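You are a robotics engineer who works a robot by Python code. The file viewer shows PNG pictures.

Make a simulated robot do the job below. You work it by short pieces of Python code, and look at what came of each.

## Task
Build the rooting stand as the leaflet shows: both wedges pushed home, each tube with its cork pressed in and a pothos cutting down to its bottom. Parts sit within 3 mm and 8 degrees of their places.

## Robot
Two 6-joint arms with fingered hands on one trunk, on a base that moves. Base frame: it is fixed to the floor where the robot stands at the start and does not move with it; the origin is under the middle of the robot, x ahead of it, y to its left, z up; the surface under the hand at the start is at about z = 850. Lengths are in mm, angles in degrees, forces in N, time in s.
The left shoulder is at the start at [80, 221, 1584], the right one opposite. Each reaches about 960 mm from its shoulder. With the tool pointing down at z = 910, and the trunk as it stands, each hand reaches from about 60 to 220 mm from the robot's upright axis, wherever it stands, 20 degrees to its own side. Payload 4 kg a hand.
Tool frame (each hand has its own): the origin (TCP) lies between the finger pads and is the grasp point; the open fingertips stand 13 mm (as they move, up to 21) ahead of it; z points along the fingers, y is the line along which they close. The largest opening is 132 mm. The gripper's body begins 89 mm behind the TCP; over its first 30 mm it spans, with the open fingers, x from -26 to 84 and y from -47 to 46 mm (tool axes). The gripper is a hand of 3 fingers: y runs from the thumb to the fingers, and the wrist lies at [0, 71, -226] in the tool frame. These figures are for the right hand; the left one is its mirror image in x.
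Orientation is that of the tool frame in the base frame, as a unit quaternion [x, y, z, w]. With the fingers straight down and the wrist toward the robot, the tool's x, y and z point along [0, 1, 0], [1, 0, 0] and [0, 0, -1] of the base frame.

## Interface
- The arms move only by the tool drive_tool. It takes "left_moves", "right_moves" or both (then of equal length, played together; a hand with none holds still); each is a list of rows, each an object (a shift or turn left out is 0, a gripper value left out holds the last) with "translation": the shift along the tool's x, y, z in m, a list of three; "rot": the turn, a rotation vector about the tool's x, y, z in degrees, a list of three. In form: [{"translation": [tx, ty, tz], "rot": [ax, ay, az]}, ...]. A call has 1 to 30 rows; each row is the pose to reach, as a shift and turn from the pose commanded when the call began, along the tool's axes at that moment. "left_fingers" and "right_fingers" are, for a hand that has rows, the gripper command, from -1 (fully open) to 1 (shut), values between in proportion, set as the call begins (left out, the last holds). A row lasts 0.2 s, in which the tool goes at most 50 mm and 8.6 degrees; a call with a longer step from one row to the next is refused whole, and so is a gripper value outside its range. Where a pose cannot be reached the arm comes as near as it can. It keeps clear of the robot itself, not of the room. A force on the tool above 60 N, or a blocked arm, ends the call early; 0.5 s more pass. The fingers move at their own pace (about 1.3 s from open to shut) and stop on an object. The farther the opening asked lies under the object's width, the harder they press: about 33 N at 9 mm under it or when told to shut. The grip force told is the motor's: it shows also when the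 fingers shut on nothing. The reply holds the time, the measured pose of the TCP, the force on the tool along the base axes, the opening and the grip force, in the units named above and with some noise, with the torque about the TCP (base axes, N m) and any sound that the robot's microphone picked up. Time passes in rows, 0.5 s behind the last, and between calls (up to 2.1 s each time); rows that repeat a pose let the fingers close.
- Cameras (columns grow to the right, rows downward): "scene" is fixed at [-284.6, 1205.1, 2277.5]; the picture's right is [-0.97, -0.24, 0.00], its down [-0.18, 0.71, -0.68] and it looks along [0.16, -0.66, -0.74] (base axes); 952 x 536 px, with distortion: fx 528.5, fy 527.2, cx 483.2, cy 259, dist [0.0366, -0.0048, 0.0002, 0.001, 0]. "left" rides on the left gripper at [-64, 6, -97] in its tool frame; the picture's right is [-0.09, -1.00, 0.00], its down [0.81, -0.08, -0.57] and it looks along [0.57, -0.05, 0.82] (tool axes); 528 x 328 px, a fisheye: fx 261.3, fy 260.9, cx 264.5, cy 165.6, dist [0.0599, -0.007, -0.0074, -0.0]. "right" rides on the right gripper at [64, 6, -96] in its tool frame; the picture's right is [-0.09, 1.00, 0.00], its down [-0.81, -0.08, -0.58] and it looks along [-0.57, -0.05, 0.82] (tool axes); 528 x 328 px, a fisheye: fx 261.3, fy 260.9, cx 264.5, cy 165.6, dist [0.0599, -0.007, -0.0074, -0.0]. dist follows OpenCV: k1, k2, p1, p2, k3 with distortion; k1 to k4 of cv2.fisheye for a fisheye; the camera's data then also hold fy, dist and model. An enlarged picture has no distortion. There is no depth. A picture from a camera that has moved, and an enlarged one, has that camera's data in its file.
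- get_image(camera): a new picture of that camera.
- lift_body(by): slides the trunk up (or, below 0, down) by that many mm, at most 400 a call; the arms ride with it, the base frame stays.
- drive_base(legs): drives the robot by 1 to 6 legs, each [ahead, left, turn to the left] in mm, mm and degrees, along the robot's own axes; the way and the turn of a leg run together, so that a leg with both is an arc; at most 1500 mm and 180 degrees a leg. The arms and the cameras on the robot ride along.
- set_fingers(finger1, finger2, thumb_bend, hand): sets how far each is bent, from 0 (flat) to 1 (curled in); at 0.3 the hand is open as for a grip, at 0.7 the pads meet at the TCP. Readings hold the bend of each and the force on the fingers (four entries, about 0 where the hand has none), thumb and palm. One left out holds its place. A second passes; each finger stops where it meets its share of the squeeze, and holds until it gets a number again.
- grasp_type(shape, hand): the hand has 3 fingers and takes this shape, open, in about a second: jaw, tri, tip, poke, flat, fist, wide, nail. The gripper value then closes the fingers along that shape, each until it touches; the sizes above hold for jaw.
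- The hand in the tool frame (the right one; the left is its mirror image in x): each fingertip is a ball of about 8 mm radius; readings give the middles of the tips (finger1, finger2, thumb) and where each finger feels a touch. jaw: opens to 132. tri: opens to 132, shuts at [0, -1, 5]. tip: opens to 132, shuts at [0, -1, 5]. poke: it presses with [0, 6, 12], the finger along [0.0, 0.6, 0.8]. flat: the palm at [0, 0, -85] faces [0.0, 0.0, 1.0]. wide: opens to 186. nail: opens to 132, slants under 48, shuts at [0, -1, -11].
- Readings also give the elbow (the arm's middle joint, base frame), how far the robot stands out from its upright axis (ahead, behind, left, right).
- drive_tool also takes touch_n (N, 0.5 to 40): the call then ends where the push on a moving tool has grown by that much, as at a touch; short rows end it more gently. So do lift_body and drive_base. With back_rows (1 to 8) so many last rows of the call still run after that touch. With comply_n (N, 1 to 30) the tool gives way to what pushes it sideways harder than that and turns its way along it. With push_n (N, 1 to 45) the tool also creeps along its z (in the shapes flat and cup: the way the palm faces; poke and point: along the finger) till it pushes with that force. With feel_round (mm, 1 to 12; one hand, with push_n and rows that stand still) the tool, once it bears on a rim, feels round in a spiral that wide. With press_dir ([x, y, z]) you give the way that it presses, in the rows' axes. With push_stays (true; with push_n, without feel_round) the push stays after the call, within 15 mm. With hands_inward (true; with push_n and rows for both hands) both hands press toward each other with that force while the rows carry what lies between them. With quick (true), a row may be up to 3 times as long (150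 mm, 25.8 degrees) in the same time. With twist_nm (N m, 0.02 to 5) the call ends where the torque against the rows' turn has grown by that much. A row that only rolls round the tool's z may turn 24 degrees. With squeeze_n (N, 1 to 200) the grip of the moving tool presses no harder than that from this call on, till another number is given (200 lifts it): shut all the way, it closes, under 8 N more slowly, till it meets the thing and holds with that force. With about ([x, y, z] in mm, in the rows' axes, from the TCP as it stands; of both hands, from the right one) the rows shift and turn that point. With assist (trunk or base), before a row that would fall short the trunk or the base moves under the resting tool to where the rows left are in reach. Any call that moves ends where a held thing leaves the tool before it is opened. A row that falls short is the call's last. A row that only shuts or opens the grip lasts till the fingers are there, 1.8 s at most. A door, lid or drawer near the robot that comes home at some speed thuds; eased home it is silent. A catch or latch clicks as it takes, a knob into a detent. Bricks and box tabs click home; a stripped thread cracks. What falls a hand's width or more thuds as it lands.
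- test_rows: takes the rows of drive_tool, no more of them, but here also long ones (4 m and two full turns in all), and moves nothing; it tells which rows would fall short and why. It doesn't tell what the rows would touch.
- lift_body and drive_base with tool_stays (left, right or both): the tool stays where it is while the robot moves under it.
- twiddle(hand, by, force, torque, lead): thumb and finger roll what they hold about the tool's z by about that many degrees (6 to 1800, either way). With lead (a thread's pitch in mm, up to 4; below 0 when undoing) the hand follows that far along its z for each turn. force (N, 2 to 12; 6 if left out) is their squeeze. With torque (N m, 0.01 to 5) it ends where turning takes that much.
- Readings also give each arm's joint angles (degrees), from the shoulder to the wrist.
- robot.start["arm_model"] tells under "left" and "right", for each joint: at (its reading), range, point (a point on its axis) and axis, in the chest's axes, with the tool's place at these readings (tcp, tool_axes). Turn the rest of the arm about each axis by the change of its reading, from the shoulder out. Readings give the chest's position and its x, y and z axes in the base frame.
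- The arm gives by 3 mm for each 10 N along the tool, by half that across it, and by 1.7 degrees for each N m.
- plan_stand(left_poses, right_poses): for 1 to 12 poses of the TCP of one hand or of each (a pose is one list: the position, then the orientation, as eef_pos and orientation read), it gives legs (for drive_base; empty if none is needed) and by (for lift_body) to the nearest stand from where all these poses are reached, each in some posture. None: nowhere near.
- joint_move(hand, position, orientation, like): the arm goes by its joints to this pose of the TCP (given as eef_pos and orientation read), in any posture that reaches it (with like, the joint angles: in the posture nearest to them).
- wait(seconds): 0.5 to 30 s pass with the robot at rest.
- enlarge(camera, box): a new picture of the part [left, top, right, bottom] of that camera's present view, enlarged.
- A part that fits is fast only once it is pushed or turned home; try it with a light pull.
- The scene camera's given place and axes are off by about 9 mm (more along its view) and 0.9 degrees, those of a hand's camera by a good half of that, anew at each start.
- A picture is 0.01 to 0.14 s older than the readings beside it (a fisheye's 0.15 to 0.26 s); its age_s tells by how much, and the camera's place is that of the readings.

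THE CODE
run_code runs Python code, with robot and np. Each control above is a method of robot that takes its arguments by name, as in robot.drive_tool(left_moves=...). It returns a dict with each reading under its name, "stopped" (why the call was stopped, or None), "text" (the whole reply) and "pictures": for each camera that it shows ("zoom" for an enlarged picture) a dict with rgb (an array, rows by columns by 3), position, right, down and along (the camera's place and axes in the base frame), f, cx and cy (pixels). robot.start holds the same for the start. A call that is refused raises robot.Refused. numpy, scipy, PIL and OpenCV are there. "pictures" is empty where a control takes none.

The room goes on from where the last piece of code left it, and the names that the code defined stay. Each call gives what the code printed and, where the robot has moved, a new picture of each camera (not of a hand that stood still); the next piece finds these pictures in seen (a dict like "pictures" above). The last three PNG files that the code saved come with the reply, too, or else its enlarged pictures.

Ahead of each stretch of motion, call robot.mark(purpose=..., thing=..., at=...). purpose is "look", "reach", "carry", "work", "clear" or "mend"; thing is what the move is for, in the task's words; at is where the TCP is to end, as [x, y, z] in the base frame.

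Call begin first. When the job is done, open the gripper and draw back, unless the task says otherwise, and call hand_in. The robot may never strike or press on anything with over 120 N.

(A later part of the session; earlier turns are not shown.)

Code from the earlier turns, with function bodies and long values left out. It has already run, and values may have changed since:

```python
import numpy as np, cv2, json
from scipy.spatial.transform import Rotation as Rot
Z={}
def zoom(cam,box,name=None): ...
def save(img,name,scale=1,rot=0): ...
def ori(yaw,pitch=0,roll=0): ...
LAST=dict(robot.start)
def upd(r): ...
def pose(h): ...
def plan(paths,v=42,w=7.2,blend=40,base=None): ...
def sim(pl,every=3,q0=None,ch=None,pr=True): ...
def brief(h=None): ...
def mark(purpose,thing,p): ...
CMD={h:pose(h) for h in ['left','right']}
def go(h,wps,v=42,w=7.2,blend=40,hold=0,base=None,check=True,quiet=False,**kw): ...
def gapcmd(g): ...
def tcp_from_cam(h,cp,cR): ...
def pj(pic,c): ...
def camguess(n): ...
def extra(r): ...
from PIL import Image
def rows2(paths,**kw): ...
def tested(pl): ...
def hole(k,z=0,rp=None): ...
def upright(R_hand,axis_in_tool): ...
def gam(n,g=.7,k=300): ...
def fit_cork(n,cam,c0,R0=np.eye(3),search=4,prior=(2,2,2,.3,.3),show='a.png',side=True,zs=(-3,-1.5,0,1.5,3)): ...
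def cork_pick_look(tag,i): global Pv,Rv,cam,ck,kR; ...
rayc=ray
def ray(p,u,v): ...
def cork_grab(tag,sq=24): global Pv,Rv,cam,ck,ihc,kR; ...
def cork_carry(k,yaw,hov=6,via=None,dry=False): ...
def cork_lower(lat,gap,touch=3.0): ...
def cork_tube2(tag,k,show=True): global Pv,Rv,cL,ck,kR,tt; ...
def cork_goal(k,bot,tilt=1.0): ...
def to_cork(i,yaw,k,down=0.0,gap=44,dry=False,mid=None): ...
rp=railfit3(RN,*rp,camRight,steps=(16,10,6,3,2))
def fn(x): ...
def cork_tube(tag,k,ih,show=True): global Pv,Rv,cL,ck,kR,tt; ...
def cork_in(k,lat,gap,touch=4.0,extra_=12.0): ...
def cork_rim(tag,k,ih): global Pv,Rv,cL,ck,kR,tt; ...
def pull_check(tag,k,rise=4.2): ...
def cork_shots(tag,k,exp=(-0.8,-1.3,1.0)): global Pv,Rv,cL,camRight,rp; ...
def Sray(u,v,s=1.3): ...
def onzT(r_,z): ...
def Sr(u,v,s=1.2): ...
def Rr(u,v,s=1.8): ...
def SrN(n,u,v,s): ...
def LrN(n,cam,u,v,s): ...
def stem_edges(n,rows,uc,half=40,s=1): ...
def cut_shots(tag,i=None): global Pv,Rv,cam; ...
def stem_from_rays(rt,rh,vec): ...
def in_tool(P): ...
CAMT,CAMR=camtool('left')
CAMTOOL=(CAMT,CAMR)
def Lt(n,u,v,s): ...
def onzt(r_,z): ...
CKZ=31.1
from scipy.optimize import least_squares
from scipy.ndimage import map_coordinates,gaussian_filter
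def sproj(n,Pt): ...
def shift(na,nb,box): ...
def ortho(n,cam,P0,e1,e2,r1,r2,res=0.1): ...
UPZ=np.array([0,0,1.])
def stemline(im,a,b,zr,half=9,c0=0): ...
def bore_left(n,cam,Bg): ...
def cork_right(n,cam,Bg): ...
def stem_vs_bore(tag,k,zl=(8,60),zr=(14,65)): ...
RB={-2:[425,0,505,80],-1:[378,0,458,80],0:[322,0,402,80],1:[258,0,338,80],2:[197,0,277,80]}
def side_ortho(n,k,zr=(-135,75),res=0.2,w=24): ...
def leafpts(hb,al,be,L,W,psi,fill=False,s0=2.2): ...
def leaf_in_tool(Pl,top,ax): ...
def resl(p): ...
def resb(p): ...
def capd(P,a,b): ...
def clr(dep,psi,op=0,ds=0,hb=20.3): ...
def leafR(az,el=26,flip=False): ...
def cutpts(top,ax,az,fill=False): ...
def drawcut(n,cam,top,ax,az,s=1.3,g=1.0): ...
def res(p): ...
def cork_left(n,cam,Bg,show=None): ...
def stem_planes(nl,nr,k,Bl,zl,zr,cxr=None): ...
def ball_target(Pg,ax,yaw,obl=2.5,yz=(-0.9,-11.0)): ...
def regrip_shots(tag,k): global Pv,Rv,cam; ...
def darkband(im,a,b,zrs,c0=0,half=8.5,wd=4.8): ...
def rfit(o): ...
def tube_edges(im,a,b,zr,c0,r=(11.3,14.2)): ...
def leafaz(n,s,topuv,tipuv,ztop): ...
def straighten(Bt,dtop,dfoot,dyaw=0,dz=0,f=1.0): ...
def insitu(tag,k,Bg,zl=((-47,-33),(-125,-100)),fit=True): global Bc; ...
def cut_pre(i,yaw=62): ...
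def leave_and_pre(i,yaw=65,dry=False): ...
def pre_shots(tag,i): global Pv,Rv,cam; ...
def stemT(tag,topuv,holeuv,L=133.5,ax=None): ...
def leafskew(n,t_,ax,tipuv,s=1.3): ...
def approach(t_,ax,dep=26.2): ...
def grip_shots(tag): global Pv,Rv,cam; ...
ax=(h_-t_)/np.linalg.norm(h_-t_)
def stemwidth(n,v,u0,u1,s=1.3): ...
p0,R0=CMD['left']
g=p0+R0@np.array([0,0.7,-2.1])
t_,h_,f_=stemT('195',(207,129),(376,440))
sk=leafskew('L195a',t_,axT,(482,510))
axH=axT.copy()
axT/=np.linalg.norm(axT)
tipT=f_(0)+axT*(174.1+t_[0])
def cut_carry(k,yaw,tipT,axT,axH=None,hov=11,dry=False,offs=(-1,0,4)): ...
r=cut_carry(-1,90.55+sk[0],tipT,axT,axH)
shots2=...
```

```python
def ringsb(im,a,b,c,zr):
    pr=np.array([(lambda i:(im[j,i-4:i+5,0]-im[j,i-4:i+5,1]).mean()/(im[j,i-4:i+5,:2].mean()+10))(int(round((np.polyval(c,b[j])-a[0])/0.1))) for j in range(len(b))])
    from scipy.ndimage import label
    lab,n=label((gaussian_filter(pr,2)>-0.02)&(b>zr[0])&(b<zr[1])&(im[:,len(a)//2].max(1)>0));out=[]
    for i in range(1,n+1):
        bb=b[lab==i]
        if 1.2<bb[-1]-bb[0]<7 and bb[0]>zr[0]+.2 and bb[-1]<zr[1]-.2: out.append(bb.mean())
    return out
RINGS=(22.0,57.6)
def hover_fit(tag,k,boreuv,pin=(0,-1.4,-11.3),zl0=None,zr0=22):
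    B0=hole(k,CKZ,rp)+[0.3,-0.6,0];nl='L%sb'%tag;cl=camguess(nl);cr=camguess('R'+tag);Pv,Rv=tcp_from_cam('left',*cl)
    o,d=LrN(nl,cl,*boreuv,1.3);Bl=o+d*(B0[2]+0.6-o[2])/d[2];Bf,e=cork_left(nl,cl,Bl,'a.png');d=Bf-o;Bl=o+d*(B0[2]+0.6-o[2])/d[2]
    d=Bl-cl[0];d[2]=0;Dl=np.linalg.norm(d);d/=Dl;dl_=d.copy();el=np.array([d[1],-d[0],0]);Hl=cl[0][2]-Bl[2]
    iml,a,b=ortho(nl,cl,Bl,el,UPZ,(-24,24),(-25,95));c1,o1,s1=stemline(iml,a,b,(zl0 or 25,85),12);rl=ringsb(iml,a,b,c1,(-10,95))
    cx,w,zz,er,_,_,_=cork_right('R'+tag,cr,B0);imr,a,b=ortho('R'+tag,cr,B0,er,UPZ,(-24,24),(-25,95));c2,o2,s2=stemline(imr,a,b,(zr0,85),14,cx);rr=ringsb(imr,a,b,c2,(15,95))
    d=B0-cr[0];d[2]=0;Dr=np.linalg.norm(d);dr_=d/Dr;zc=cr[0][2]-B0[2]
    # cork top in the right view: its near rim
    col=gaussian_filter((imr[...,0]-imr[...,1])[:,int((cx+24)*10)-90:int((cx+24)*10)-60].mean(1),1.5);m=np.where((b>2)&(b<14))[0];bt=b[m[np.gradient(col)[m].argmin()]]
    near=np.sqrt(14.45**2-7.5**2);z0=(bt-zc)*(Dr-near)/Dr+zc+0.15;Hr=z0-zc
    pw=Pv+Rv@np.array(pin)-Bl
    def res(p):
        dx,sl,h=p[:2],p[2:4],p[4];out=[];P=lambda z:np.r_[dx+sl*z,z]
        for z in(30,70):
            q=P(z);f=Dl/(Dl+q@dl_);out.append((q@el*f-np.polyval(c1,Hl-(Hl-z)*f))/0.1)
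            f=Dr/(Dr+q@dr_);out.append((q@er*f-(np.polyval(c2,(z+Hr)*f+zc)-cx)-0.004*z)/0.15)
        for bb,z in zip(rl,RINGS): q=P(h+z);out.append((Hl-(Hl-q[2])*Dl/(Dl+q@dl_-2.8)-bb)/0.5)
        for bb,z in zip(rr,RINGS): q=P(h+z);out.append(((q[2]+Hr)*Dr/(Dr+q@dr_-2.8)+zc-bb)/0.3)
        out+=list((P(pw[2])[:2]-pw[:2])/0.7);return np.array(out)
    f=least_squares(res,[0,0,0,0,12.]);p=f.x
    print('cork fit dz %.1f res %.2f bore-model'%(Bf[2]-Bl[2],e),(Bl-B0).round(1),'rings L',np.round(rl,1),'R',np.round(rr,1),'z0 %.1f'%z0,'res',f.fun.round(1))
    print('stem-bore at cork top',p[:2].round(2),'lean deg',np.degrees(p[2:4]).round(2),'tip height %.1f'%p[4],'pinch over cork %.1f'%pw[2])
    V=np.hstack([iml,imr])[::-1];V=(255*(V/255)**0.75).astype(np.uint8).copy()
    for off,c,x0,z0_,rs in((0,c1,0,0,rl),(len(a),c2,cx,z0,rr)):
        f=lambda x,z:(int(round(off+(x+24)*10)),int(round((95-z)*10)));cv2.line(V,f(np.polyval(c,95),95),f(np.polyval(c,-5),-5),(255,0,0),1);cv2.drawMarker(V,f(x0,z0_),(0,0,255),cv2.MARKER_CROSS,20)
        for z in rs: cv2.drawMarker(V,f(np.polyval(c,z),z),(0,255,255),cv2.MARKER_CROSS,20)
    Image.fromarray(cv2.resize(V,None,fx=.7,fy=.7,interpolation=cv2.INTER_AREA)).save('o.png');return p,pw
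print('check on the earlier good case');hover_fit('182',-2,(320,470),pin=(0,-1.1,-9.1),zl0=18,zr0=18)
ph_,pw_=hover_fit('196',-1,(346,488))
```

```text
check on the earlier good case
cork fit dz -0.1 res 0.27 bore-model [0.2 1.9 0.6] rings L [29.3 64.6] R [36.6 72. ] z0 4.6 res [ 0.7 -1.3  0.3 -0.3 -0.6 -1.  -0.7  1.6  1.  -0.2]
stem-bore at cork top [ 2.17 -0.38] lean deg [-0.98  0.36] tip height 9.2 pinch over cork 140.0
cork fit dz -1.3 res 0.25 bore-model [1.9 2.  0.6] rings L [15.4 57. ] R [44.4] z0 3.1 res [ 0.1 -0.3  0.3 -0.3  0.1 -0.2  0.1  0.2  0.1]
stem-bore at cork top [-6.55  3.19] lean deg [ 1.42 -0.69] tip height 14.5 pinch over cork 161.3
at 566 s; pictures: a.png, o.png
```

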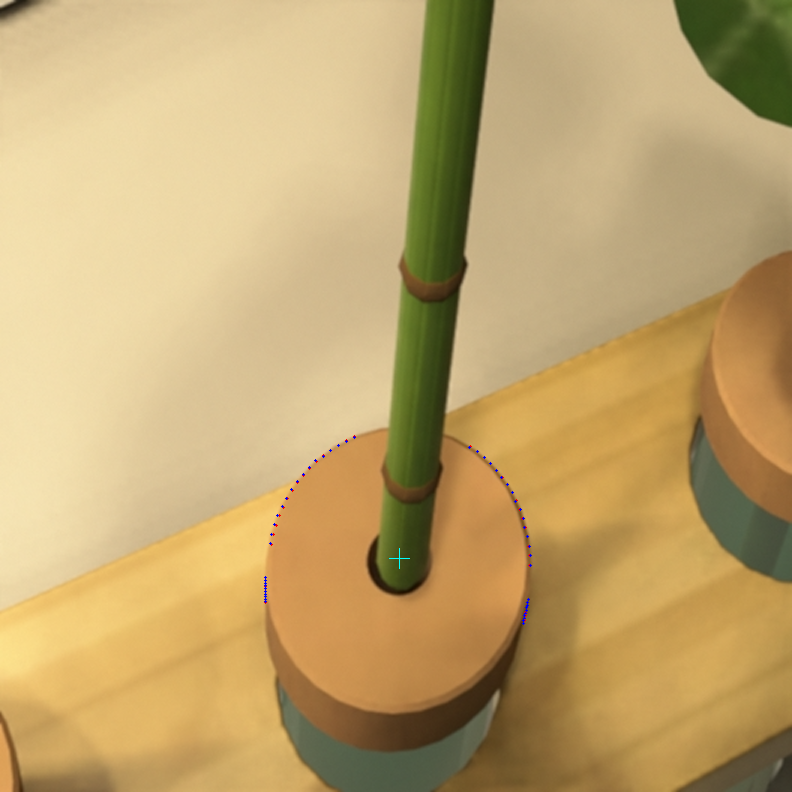

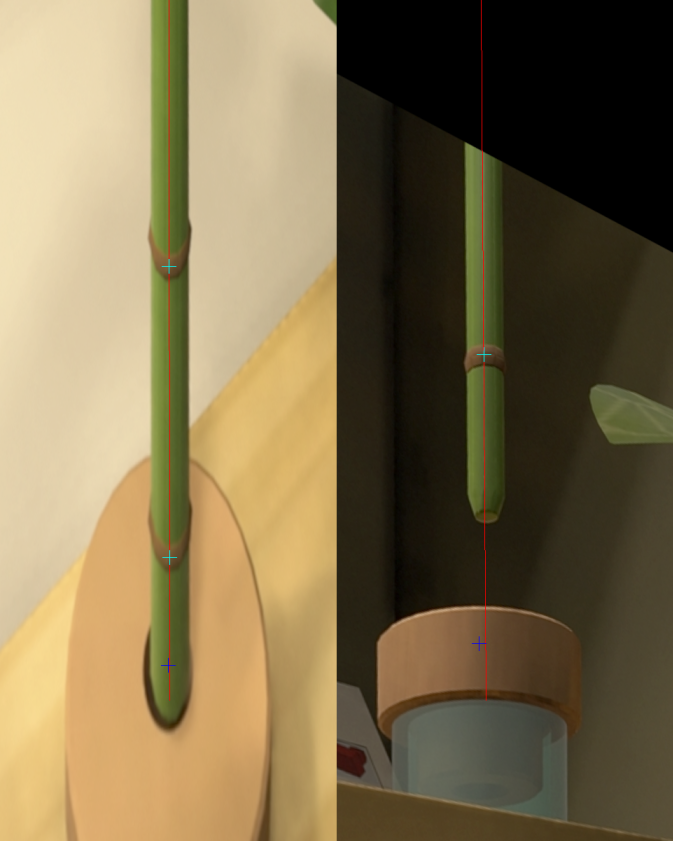

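```python
def hover_move(p,pw,dz,pin=(0,-1.4,-11.3),tgt=(0.16,-0.3),extra=(0,0),frac=1.0):
    p0,R0=CMD['left'];pc=p0+R0@np.array(pin);ax=np.r_[p[2:4],1];S=pc-ax*pw[2];ax=ax/np.linalg.norm(ax)
    tg=np.r_[np.radians(tgt),1];tg/=np.linalg.norm(tg);Q=Rot.from_rotvec(np.cross(ax,tg)*frac).as_matrix()
    return S-np.r_[p[:2],0]+np.r_[extra,dz]+Q@(p0-S),Q@R0
g,Rg=hover_move(ph_,pw_,-4.5,frac=0.8);p0,R0=CMD['left'];print(g-p0)
mark('carry','pothos cutting',g)
r=rows2({'left':[(g,Rg)]*6});brief('left');print(LAST['left_finger forces'],r.get('left_touch'))
shots2('197',-1);save(Z['L197b'],'b.png',1.3)
cl=camguess('L197b');Bp=hole(-1,CKZ,rp)+[2.2,1.4,0.6];uv=(pj(Z['L197b'],(Bp[None]-cl[0])@cl[1])[0]+.5)*1.3-.5
ph_,pw_=hover_fit('197',-1,uv)
```

```text
[ 3.72 -2.32 -4.24]
left t567.2 p [ 596.75  -77.78 1141.2 ] y [ 0.43  0.9  -0.  ] z [ 0.9  -0.43 -0.01] F [-0.63 -0.94 -0.9 ] gap 3.2 gf 2.2 q [-59.9  16.  118.4   8.1 -45.1  84.7]
[0.9, 0.8, 0.0, 0.0, 1.7, 0.0] [[-11.7, 2.0, -10.7], [11.6, 2.0, -10.9], [-1.1, -4.1, -12.5]]
cork fit dz -0.6 res 0.41 bore-model [1.7 1.3 0.6] rings L [35.  68.7] R [34.1 69.3] z0 3.1 res [-0.8  1.1 -0.   0.1  0.4 -0.4 -1.2  1.2  0.8 -0.3]
stem-bore at cork top [ 5.77 -0.75] lean deg [-1.61  0.21] tip height 9.4 pinch over cork 157.5
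at 567 s; pictures: scene, left, b.png, a.png, o.png
```

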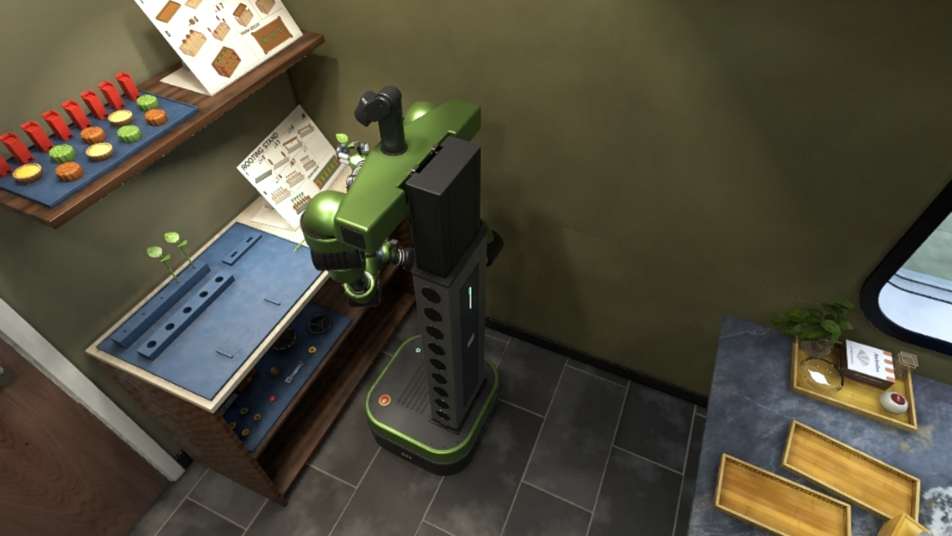

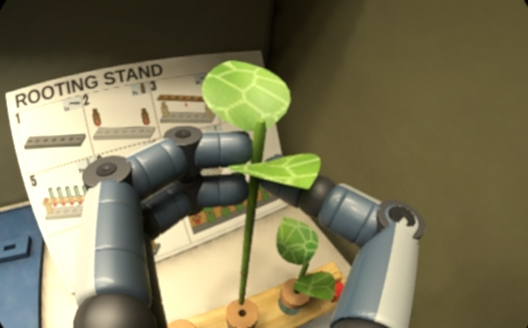

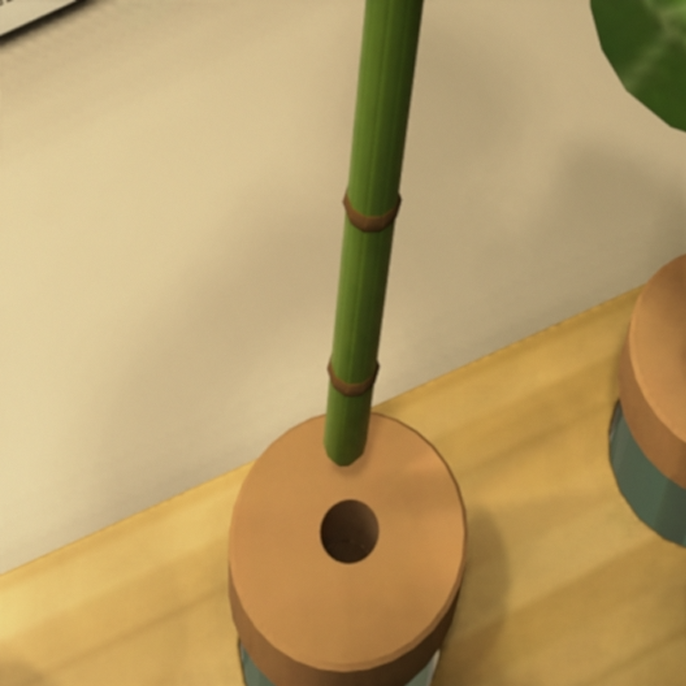

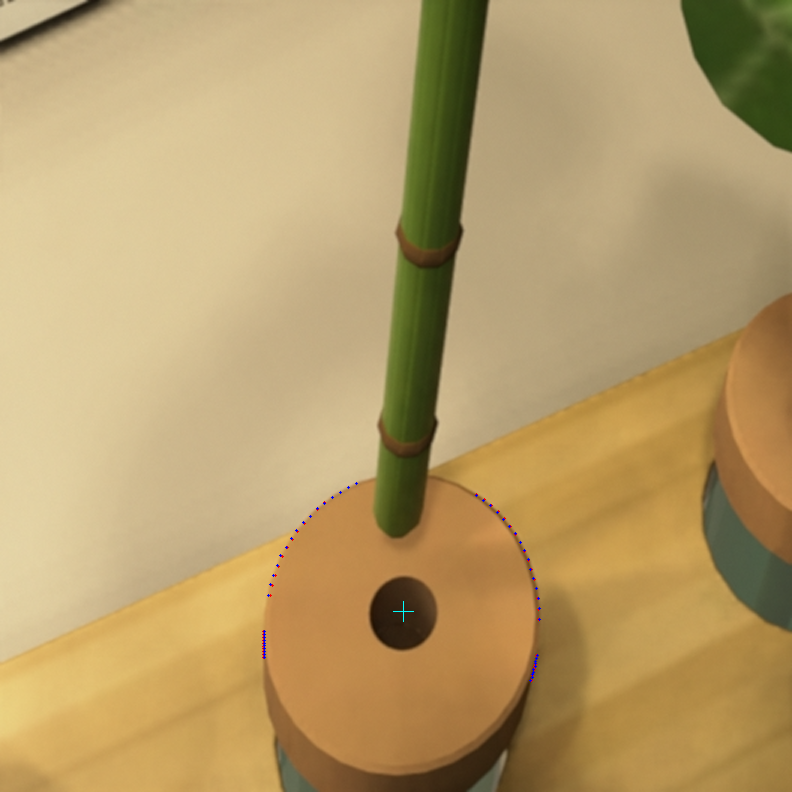

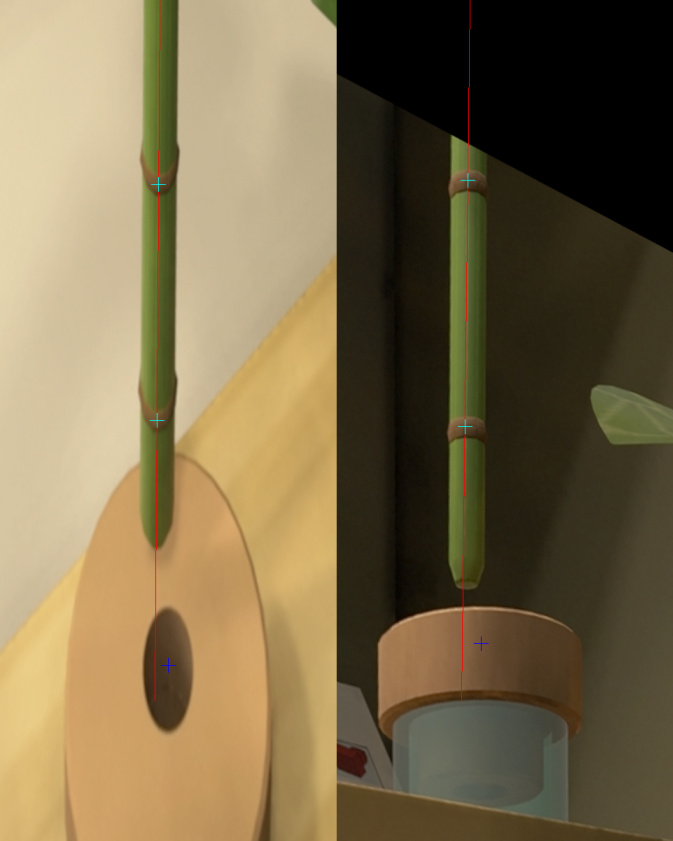

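```python
Z['L198a']=zoom('left',[225,100,345,220]);Z['L198b']=zoom('left',[200,245,285,328])
Image.fromarray(np.hstack([Z[k]['rgb'] for k in('L195a','L196a','L197a')])).save('a.png')
print([ (k,Z[k].get('age_s')) for k in('L196a','L196b','L197a','L197b','L198a','R196','R197')],LAST['time'],LAST['left_fingertips'])
print(shift('L197a','L198a',(130,80,185,130)),shift('L197b','L198b',(245,270,300,310)))
```

```text
[('L196a', 0.205), ('L196b', 0.205), ('L197a', 0.212), ('L197b', 0.212), ('L198a', 0.212), ('R196', 0.227), ('R197', 0.234)] 567.2 [[-12.1, 7.8, -10.6], [12.6, 9.3, -11.3], [-0.1, -11.3, -12.0]]
[-0.   -0.01] [-0. -0.]
at 567 s; pictures: a.png
```

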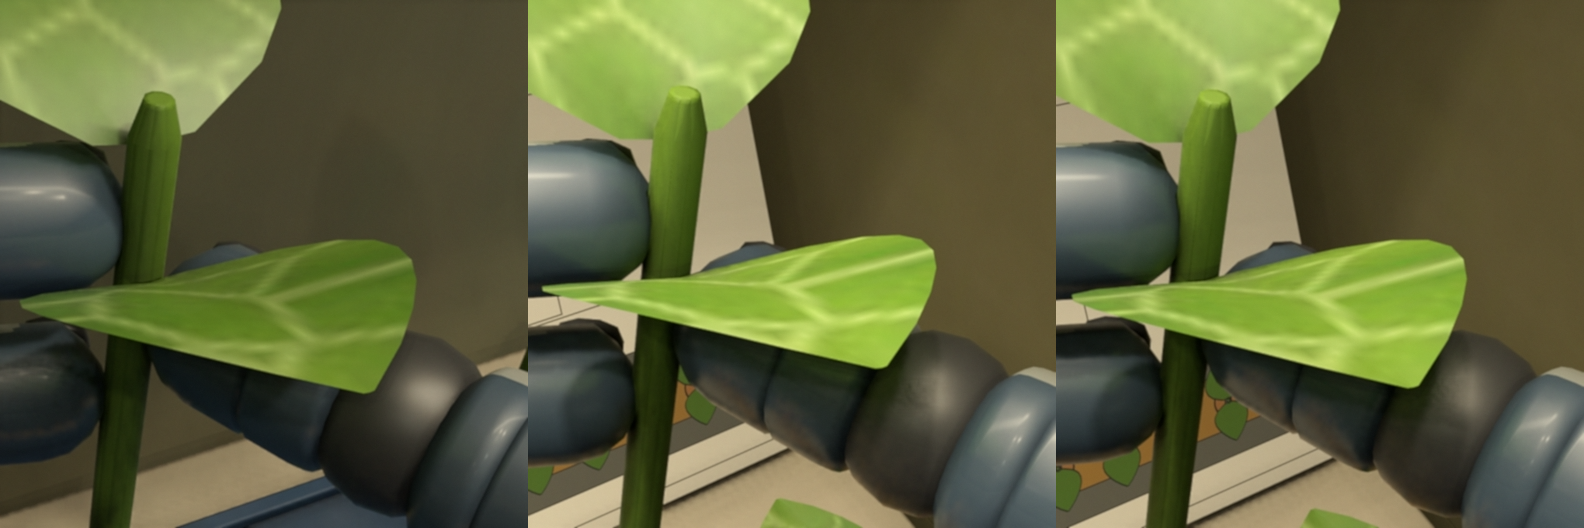

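```python
def ringuv(n):
    im=gaussian_filter(Z[n]['rgb'].astype(float),(1,1,0));g=im[...,1]-im[...,0];from scipy.ndimage import label,binary_closing,binary_erosion
    st=g>8;cl=binary_closing(st,np.ones((41,1)));m=binary_erosion(cl,np.ones((1,9)))&(g<-2);lab,nl=label(m);out=[]
    for i in range(1,nl+1):
        yy,xx=np.where(lab==i)
        if len(yy)>80 and 200<xx.mean()<330: out.append((round(xx.mean(),1),round(yy.mean(),1)))
    return out
print('196',ringuv('L196b'),'197',ringuv('L197b'))
for j,dt in enumerate((0.5,0.6)):
    r=upd(robot.wait(seconds=dt));extra(r);shots2('19%d'%(8+j),-1);print(LAST['time'],ringuv('L19%db'%(8+j)),LAST['left_finger forces'],LAST['left_fingertips'],pose('left')[0])
```

```text
196 [(np.float64(284.2), np.float64(193.0)), (np.float64(269.8), np.float64(329.0))] 197 [(np.float64(281.2), np.float64(170.6))]
567.7 [(np.float64(281.7), np.float64(170.8)), (np.float64(263.9), np.float64(297.7))] [0.9, 0.8, 0.0, 0.0, 1.8, 0.0] [[-12.1, 7.8, -10.6], [12.6, 9.3, -11.3], [-0.1, -11.3, -12.0]] [ 596.75  -77.78 1141.3 ]
568.3 [(np.float64(281.2), np.float64(170.6))] [1.0, 0.8, 0.1, 0.1, 1.6, 0.1] [[-12.1, 7.8, -10.6], [12.6, 9.3, -11.3], [-0.1, -11.3, -12.0]] [ 596.75  -77.78 1141.2 ]
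at 568 s; pictures: scene, 1515_zoom.png, 1516_zoom.png, 1517_zoom.png
```

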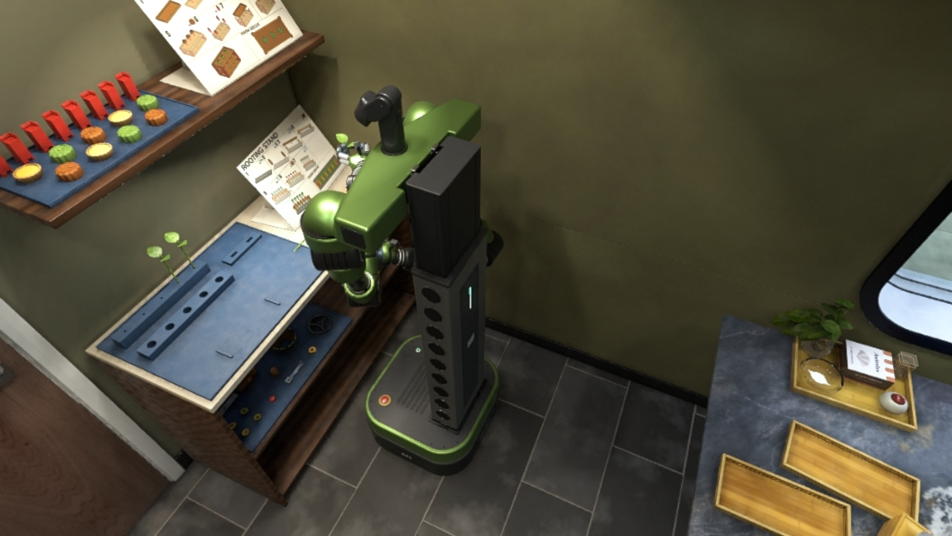

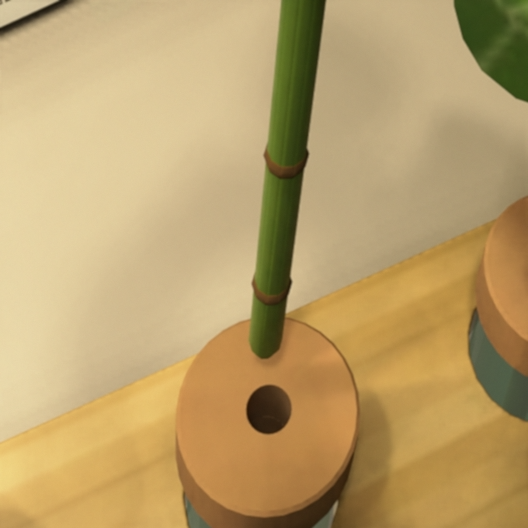

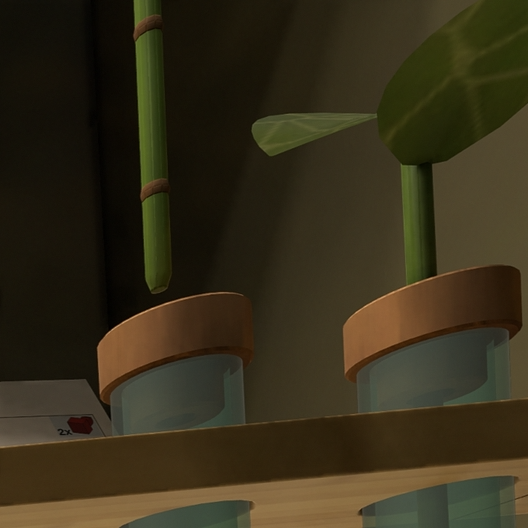

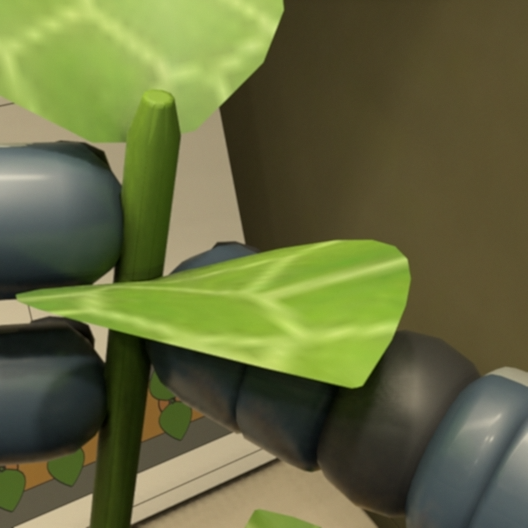

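```python
def ease(g,Rg,fs=(.25,.65,1),hold=4,**kw):
    p0,R0=CMD['left'];w=Rot.from_matrix(Rg@R0.T).as_rotvec()
    return rows2({'left':[(p0+(g-p0)*f,Rot.from_rotvec(w*f).as_matrix()@R0) for f in list(fs)+[1]*hold]},**kw)
def hover_look(tag,k,**kw):
    shots2(tag,k);cl=camguess('L%sb'%tag);Bp=hole(k,CKZ,rp)+[2.0,1.0,0.6];uv=(pj(Z['L%sb'%tag],(Bp[None]-cl[0])@cl[1])[0]+.5)*1.3-.5
    print('rings in the picture',[(float(a),float(b)) for a,b in ringuv('L%sb'%tag)]);return hover_fit(tag,k,uv,**kw)
cl=camguess('L199b');uv=(pj(Z['L199b'],(Bp[None]-cl[0])@cl[1])[0]+.5)*1.3-.5;ph_,pw_=hover_fit('199',-1,uv)
g,Rg=hover_move(ph_,pw_,-0.5,frac=0.85,extra=(0.3,0));print(g-CMD['left'][0])
r=ease(g,Rg);brief('left');ph_,pw_=hover_look('200',-1)
```

```text
cork fit dz -0.8 res 0.28 bore-model [1.6 1.4 0.6] rings L [35.1 68.9] R [34.2 69.5] z0 3.0 res [-0.4  0.5  0.4 -0.6  0.3 -0.4 -1.1  1.2  0.7 -0.3]
stem-bore at cork top [ 5.66 -0.73] lean deg [-1.56  0.18] tip height 9.6 pinch over cork 157.5
[-1.34 -0.39 -0.74]
left t569.8 p [ 595.57  -78.53 1140.  ] y [ 0.43  0.9  -0.  ] z [ 0.9  -0.43 -0.04] F [-0.02  0.61 -1.1 ] gap 3.2 gf 1.7 q [-60.1  16.5 118.6   7.6 -46.7  86.1]
rings in the picture [(281.2, 170.3), (265.8, 298.1)]
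cork fit dz -2.4 res 0.36 bore-model [1.7 1.8 0.6] rings L [27.6 63.7] R [35.5 70.4] z0 3.0 res [-0.1  0.1  0.3 -0.4 -0.1  0.1 -1.6  1.6  0.5 -0.2]
stem-bore at cork top [ 1.08 -0.41] lean deg [-0.14 -0.26] tip height 9.2 pinch over cork 155.9
at 570 s; pictures: scene, a.png, o.png
```

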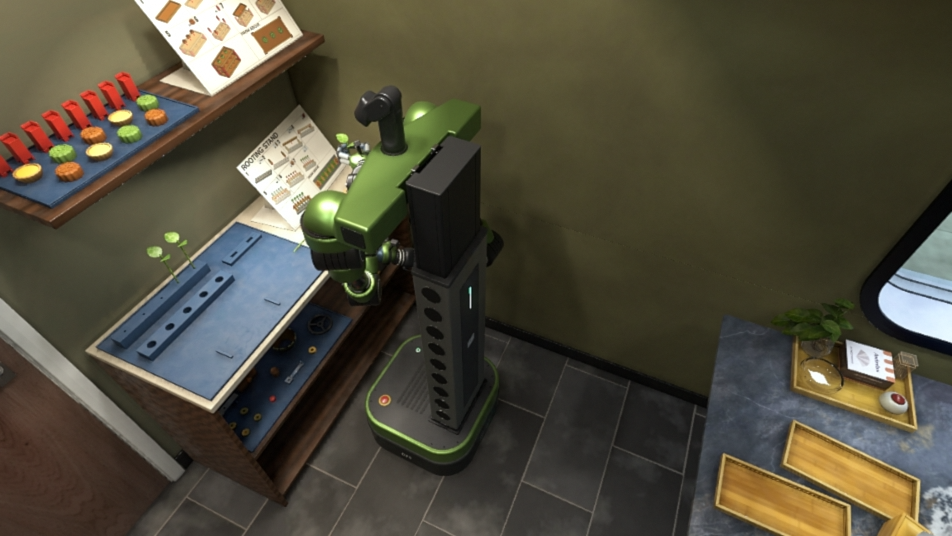

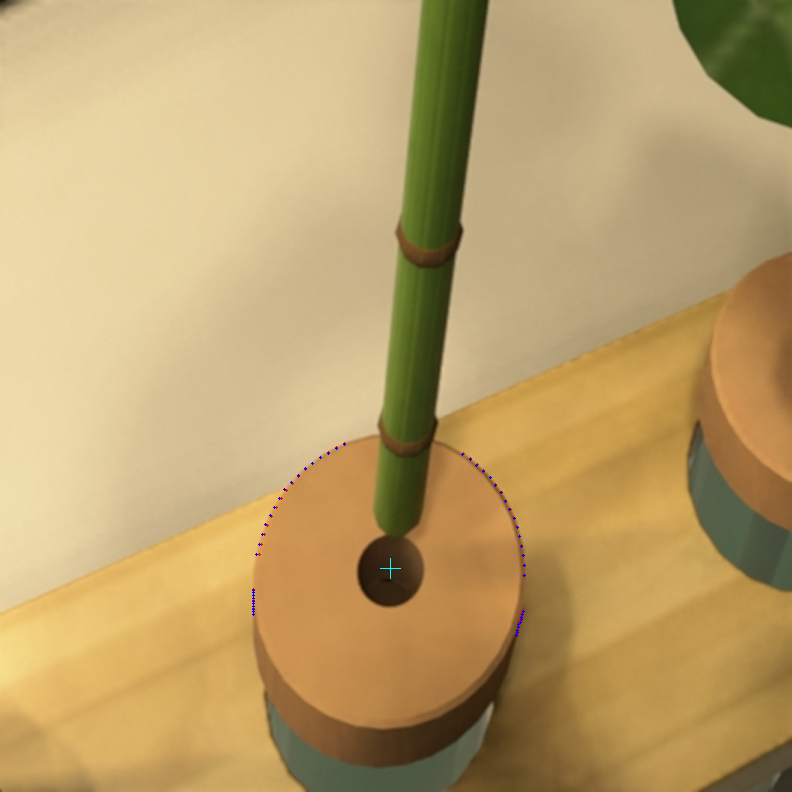

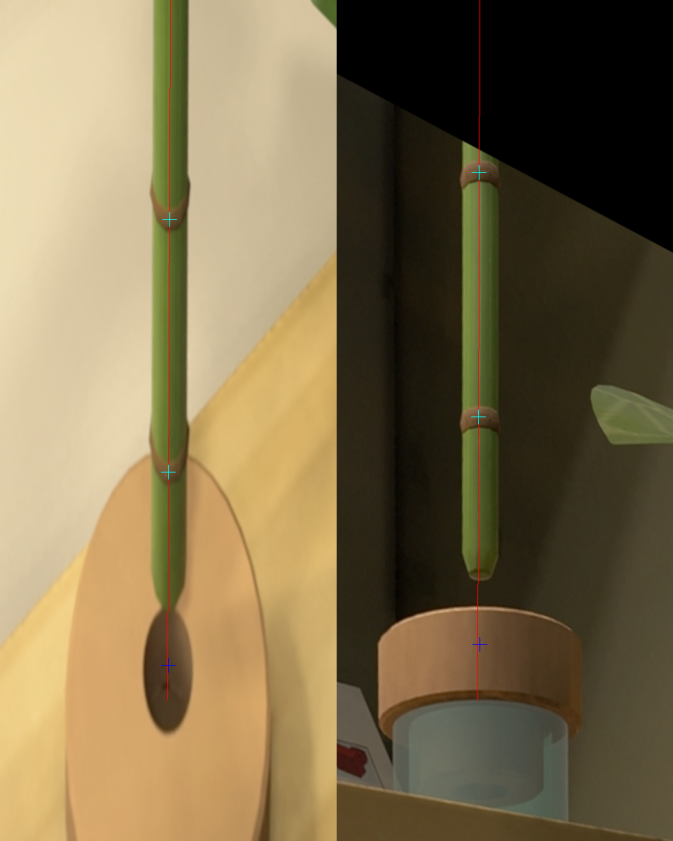

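```python
def feed1(d):
    p0,R0=CMD['left'];d=np.r_[d,0]
    mark('carry','pothos cutting into the cork',p0+d+[0,0,-18])
    r=rows2({'left':[(p0+d+[0,0,z],R0) for z in (-2,-4.5,-7,-9.5,-12,-15,-18,-18,-18)]});brief('left');print(LAST['left_finger forces'],r.get('left_touch'))
feed1((-0.9,0.35));shots2('201',-1);print(ringuv('L201b'));save(Z['L201b'],'a.png',1.1);save(gam('R201',.7,330),'b.png',1.1)
```

```text
left t571.7 p [ 592.77  -78.28 1121.5 ] y [ 0.43  0.9  -0.  ] z [ 0.9  -0.43 -0.04] F [ 0.35 -0.23  0.3 ] gap 3.2 gf 2.2 q [-60.2  14.6 117.6   7.8 -43.8  85.7]
[0.9, 0.8, 0.1, 0.0, 1.7, 0.0] [[-11.2, 2.1, -11.4], [11.6, 1.8, -11.5], [-1.4, -3.5, -12.0]]
[(np.float64(281.2), np.float64(170.1))]
at 572 s; pictures: scene, left, a.png, b.png
```

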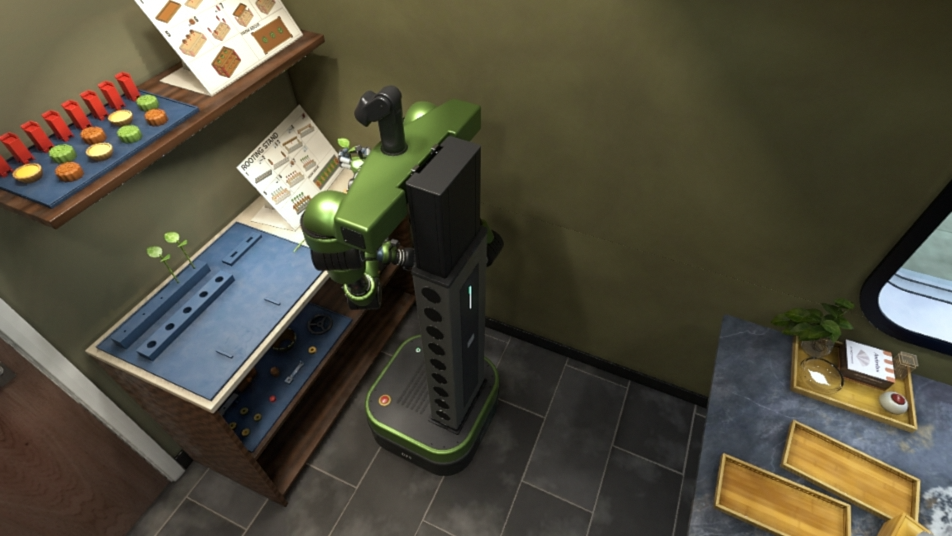

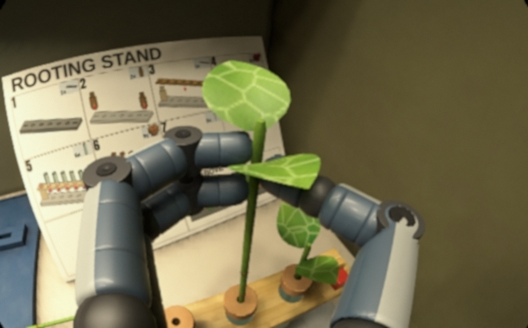

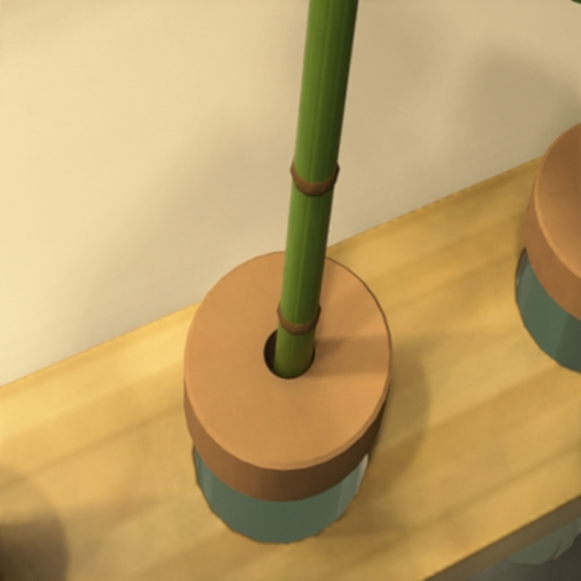

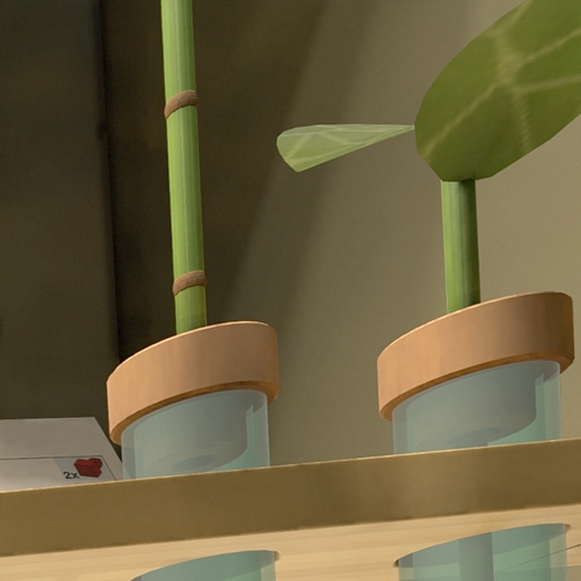

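```python
def feed2(dist,lat):
    p0,R0=CMD['left'];fs=np.array([4,10,17,25,34,44,55,66,77,87,96,103,108,111,112,112,112,112])/112;lat=np.r_[lat,0]
    mark('carry','pothos cutting into the tube',p0-[0,0,dist])
    r=rows2({'left':[(p0+lat*min(1,0.4+f)-[0,0,dist*f],R0) for f in fs]});brief('left');print(LAST['left_mean force'],LAST['left_finger forces'],r.get('left_touch'))
def low_look(tag,k,zl=((-47,-33),(-125,-105))):
    regrip_shots(tag,k);Z['L%sd'%tag]=zoom('left',[200,215,300,328]);B=hole(k,CKZ,rp)+[1.8,1.2,0.6];insitu(tag,k,B,zl=zl)
feed2(111.5,(0.8,0.3));low_look('202',-1);save(Z['L202a'],'c.png',1.0)
```

```text
left t575.4 p [ 594.53  -76.9  1010.2 ] y [ 0.43  0.9  -0.  ] z [ 0.9  -0.43 -0.04] F [ 0.18  0.14 -0.2 ] gap 3.2 gf 1.6 q [-60.    6.9 107.1  12.9 -25.9  79.7]
[0.25, -0.22, 0.06] [1.0, 0.7, 0.0, 0.1, 1.6, 0.0] [[-10.7, 1.9, -11.0], [11.9, 2.4, -10.4], [-1.3, -4.1, -11.7]]
right: cork -3.56 tube(-57) -3.50 | stem-tube top -0.73 foot 0.19 (res 0.70) er [-0.54 -0.84]
cork in tool [28.41 -1.28 -8.31] res 0.34
left el [-0.47 -0.88] D 93.3 H 102.9
[[-125.  -121.  -117.  -113.  -109.  -105.   -43.   -39.   -35. ]
 [  -1.3   -0.6   -0.7   -0.2   -0.3   -8.4   -0.3   -0.3   -0.3]]
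at 575 s; pictures: scene, left, a.png, b.png, c.png
```

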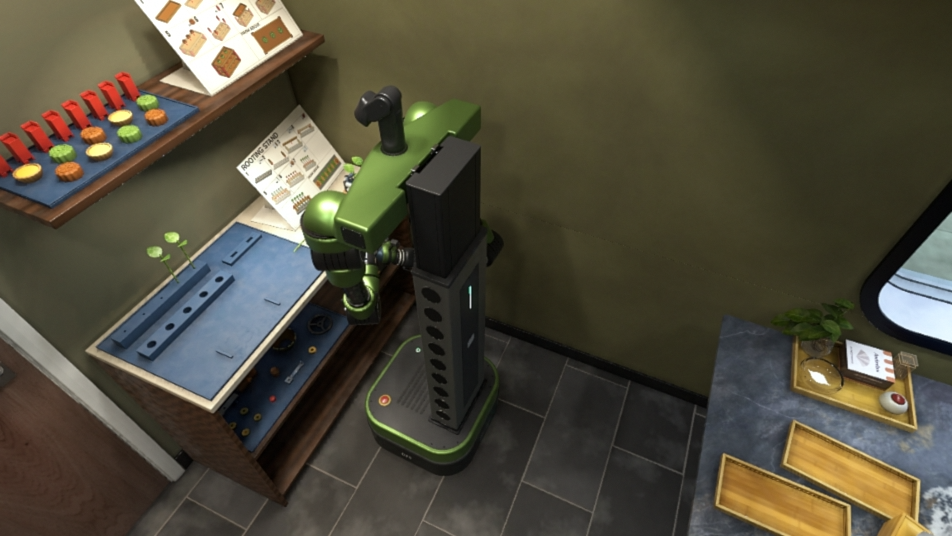

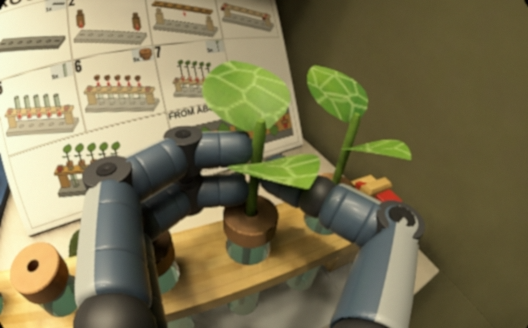

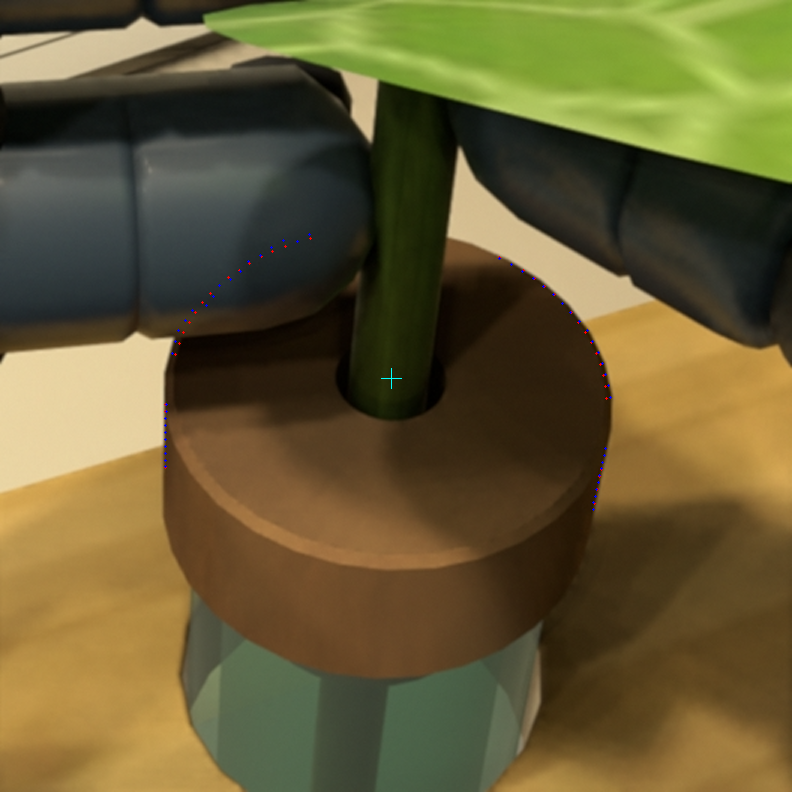

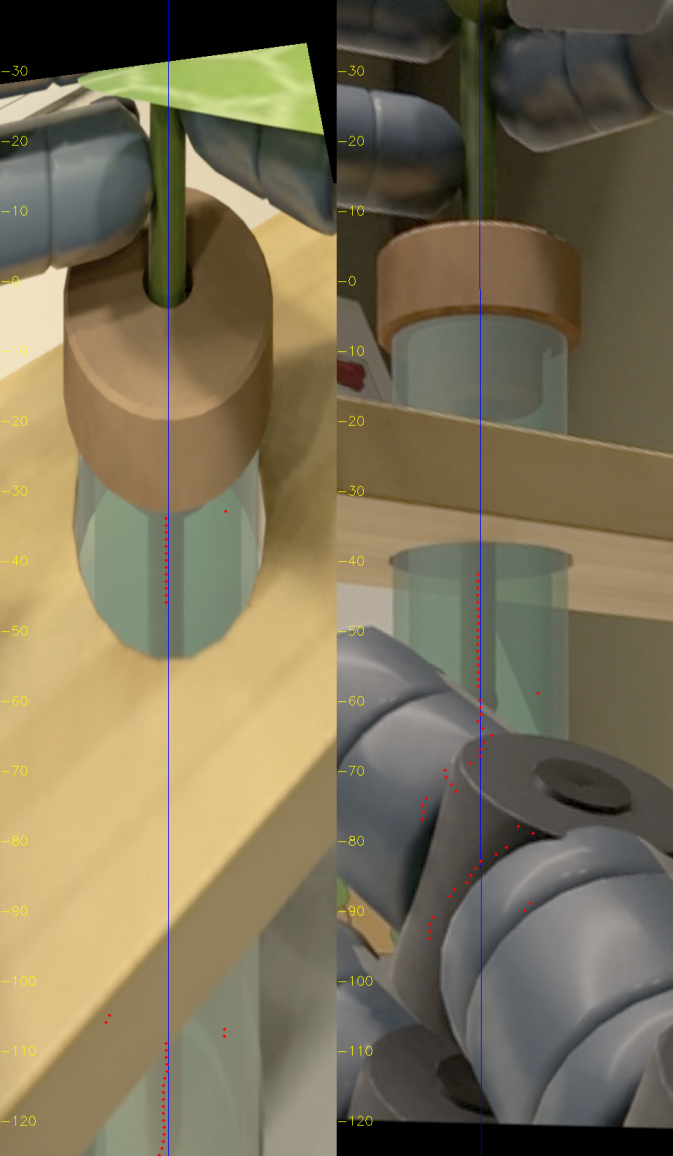

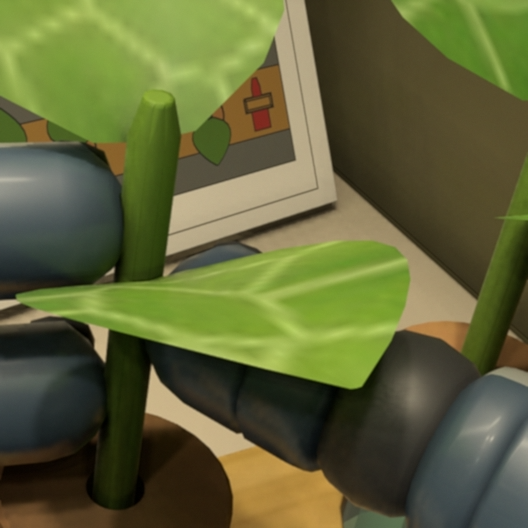

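```python
def setdown(dz,lat=(0,0)):
    p0,R0=CMD['left'];g=p0+np.r_[lat,-dz];mark('carry','pothos cutting down to the tube floor',g)
    r=ease(g,R0,fs=(.35,.7,.9,1),hold=3);brief('left');print('mean F',LAST['left_mean force'],LAST['left_finger forces'],r.get('left_touch'))
setdown(4.3,(0.3,-0.1));low_look('203',-1);print('top moved',shift('L202a','L203a',(135,85,185,130)),'finger',shift('L202a','L203a',(10,150,110,280)));save(Z['L203a'],'c.png',1.0)
```

```text
left t576.9 p [ 595.33  -77.35 1007.  ] y [ 0.43  0.9  -0.  ] z [ 0.9  -0.43 -0.04] F [ 0.41 -0.02  1.  ] gap 3.2 gf 1.9 q [-60.    6.7 106.7  13.3 -25.3  79.3]
mean F [0.32, 0.34, 0.69] [0.9, 0.8, 0.1, 0.0, 1.7, 0.0] [[-10.9, 1.8, -11.5], [12.0, 2.4, -10.9], [-0.3, -3.7, -12.2]]
right: cork -3.60 tube(-57) -3.40 | stem-tube top -0.60 foot -0.87 (res 1.20) er [-0.54 -0.84]
cork in tool [24.29 -1.74 -8.42] res 0.37
left el [-0.47 -0.88] D 93.5 H 98.7
[[-125.  -121.  -117.  -113.  -109.  -105.   -43.   -39.   -35. ]
 [  -0.9   -1.    -0.9   -0.9    8.2   -0.3   -0.7   -0.7   -0.7]]
top moved [ 0.26 -2.41] finger [0.86 0.15]
at 577 s; pictures: scene, left, a.png, b.png, c.png
```

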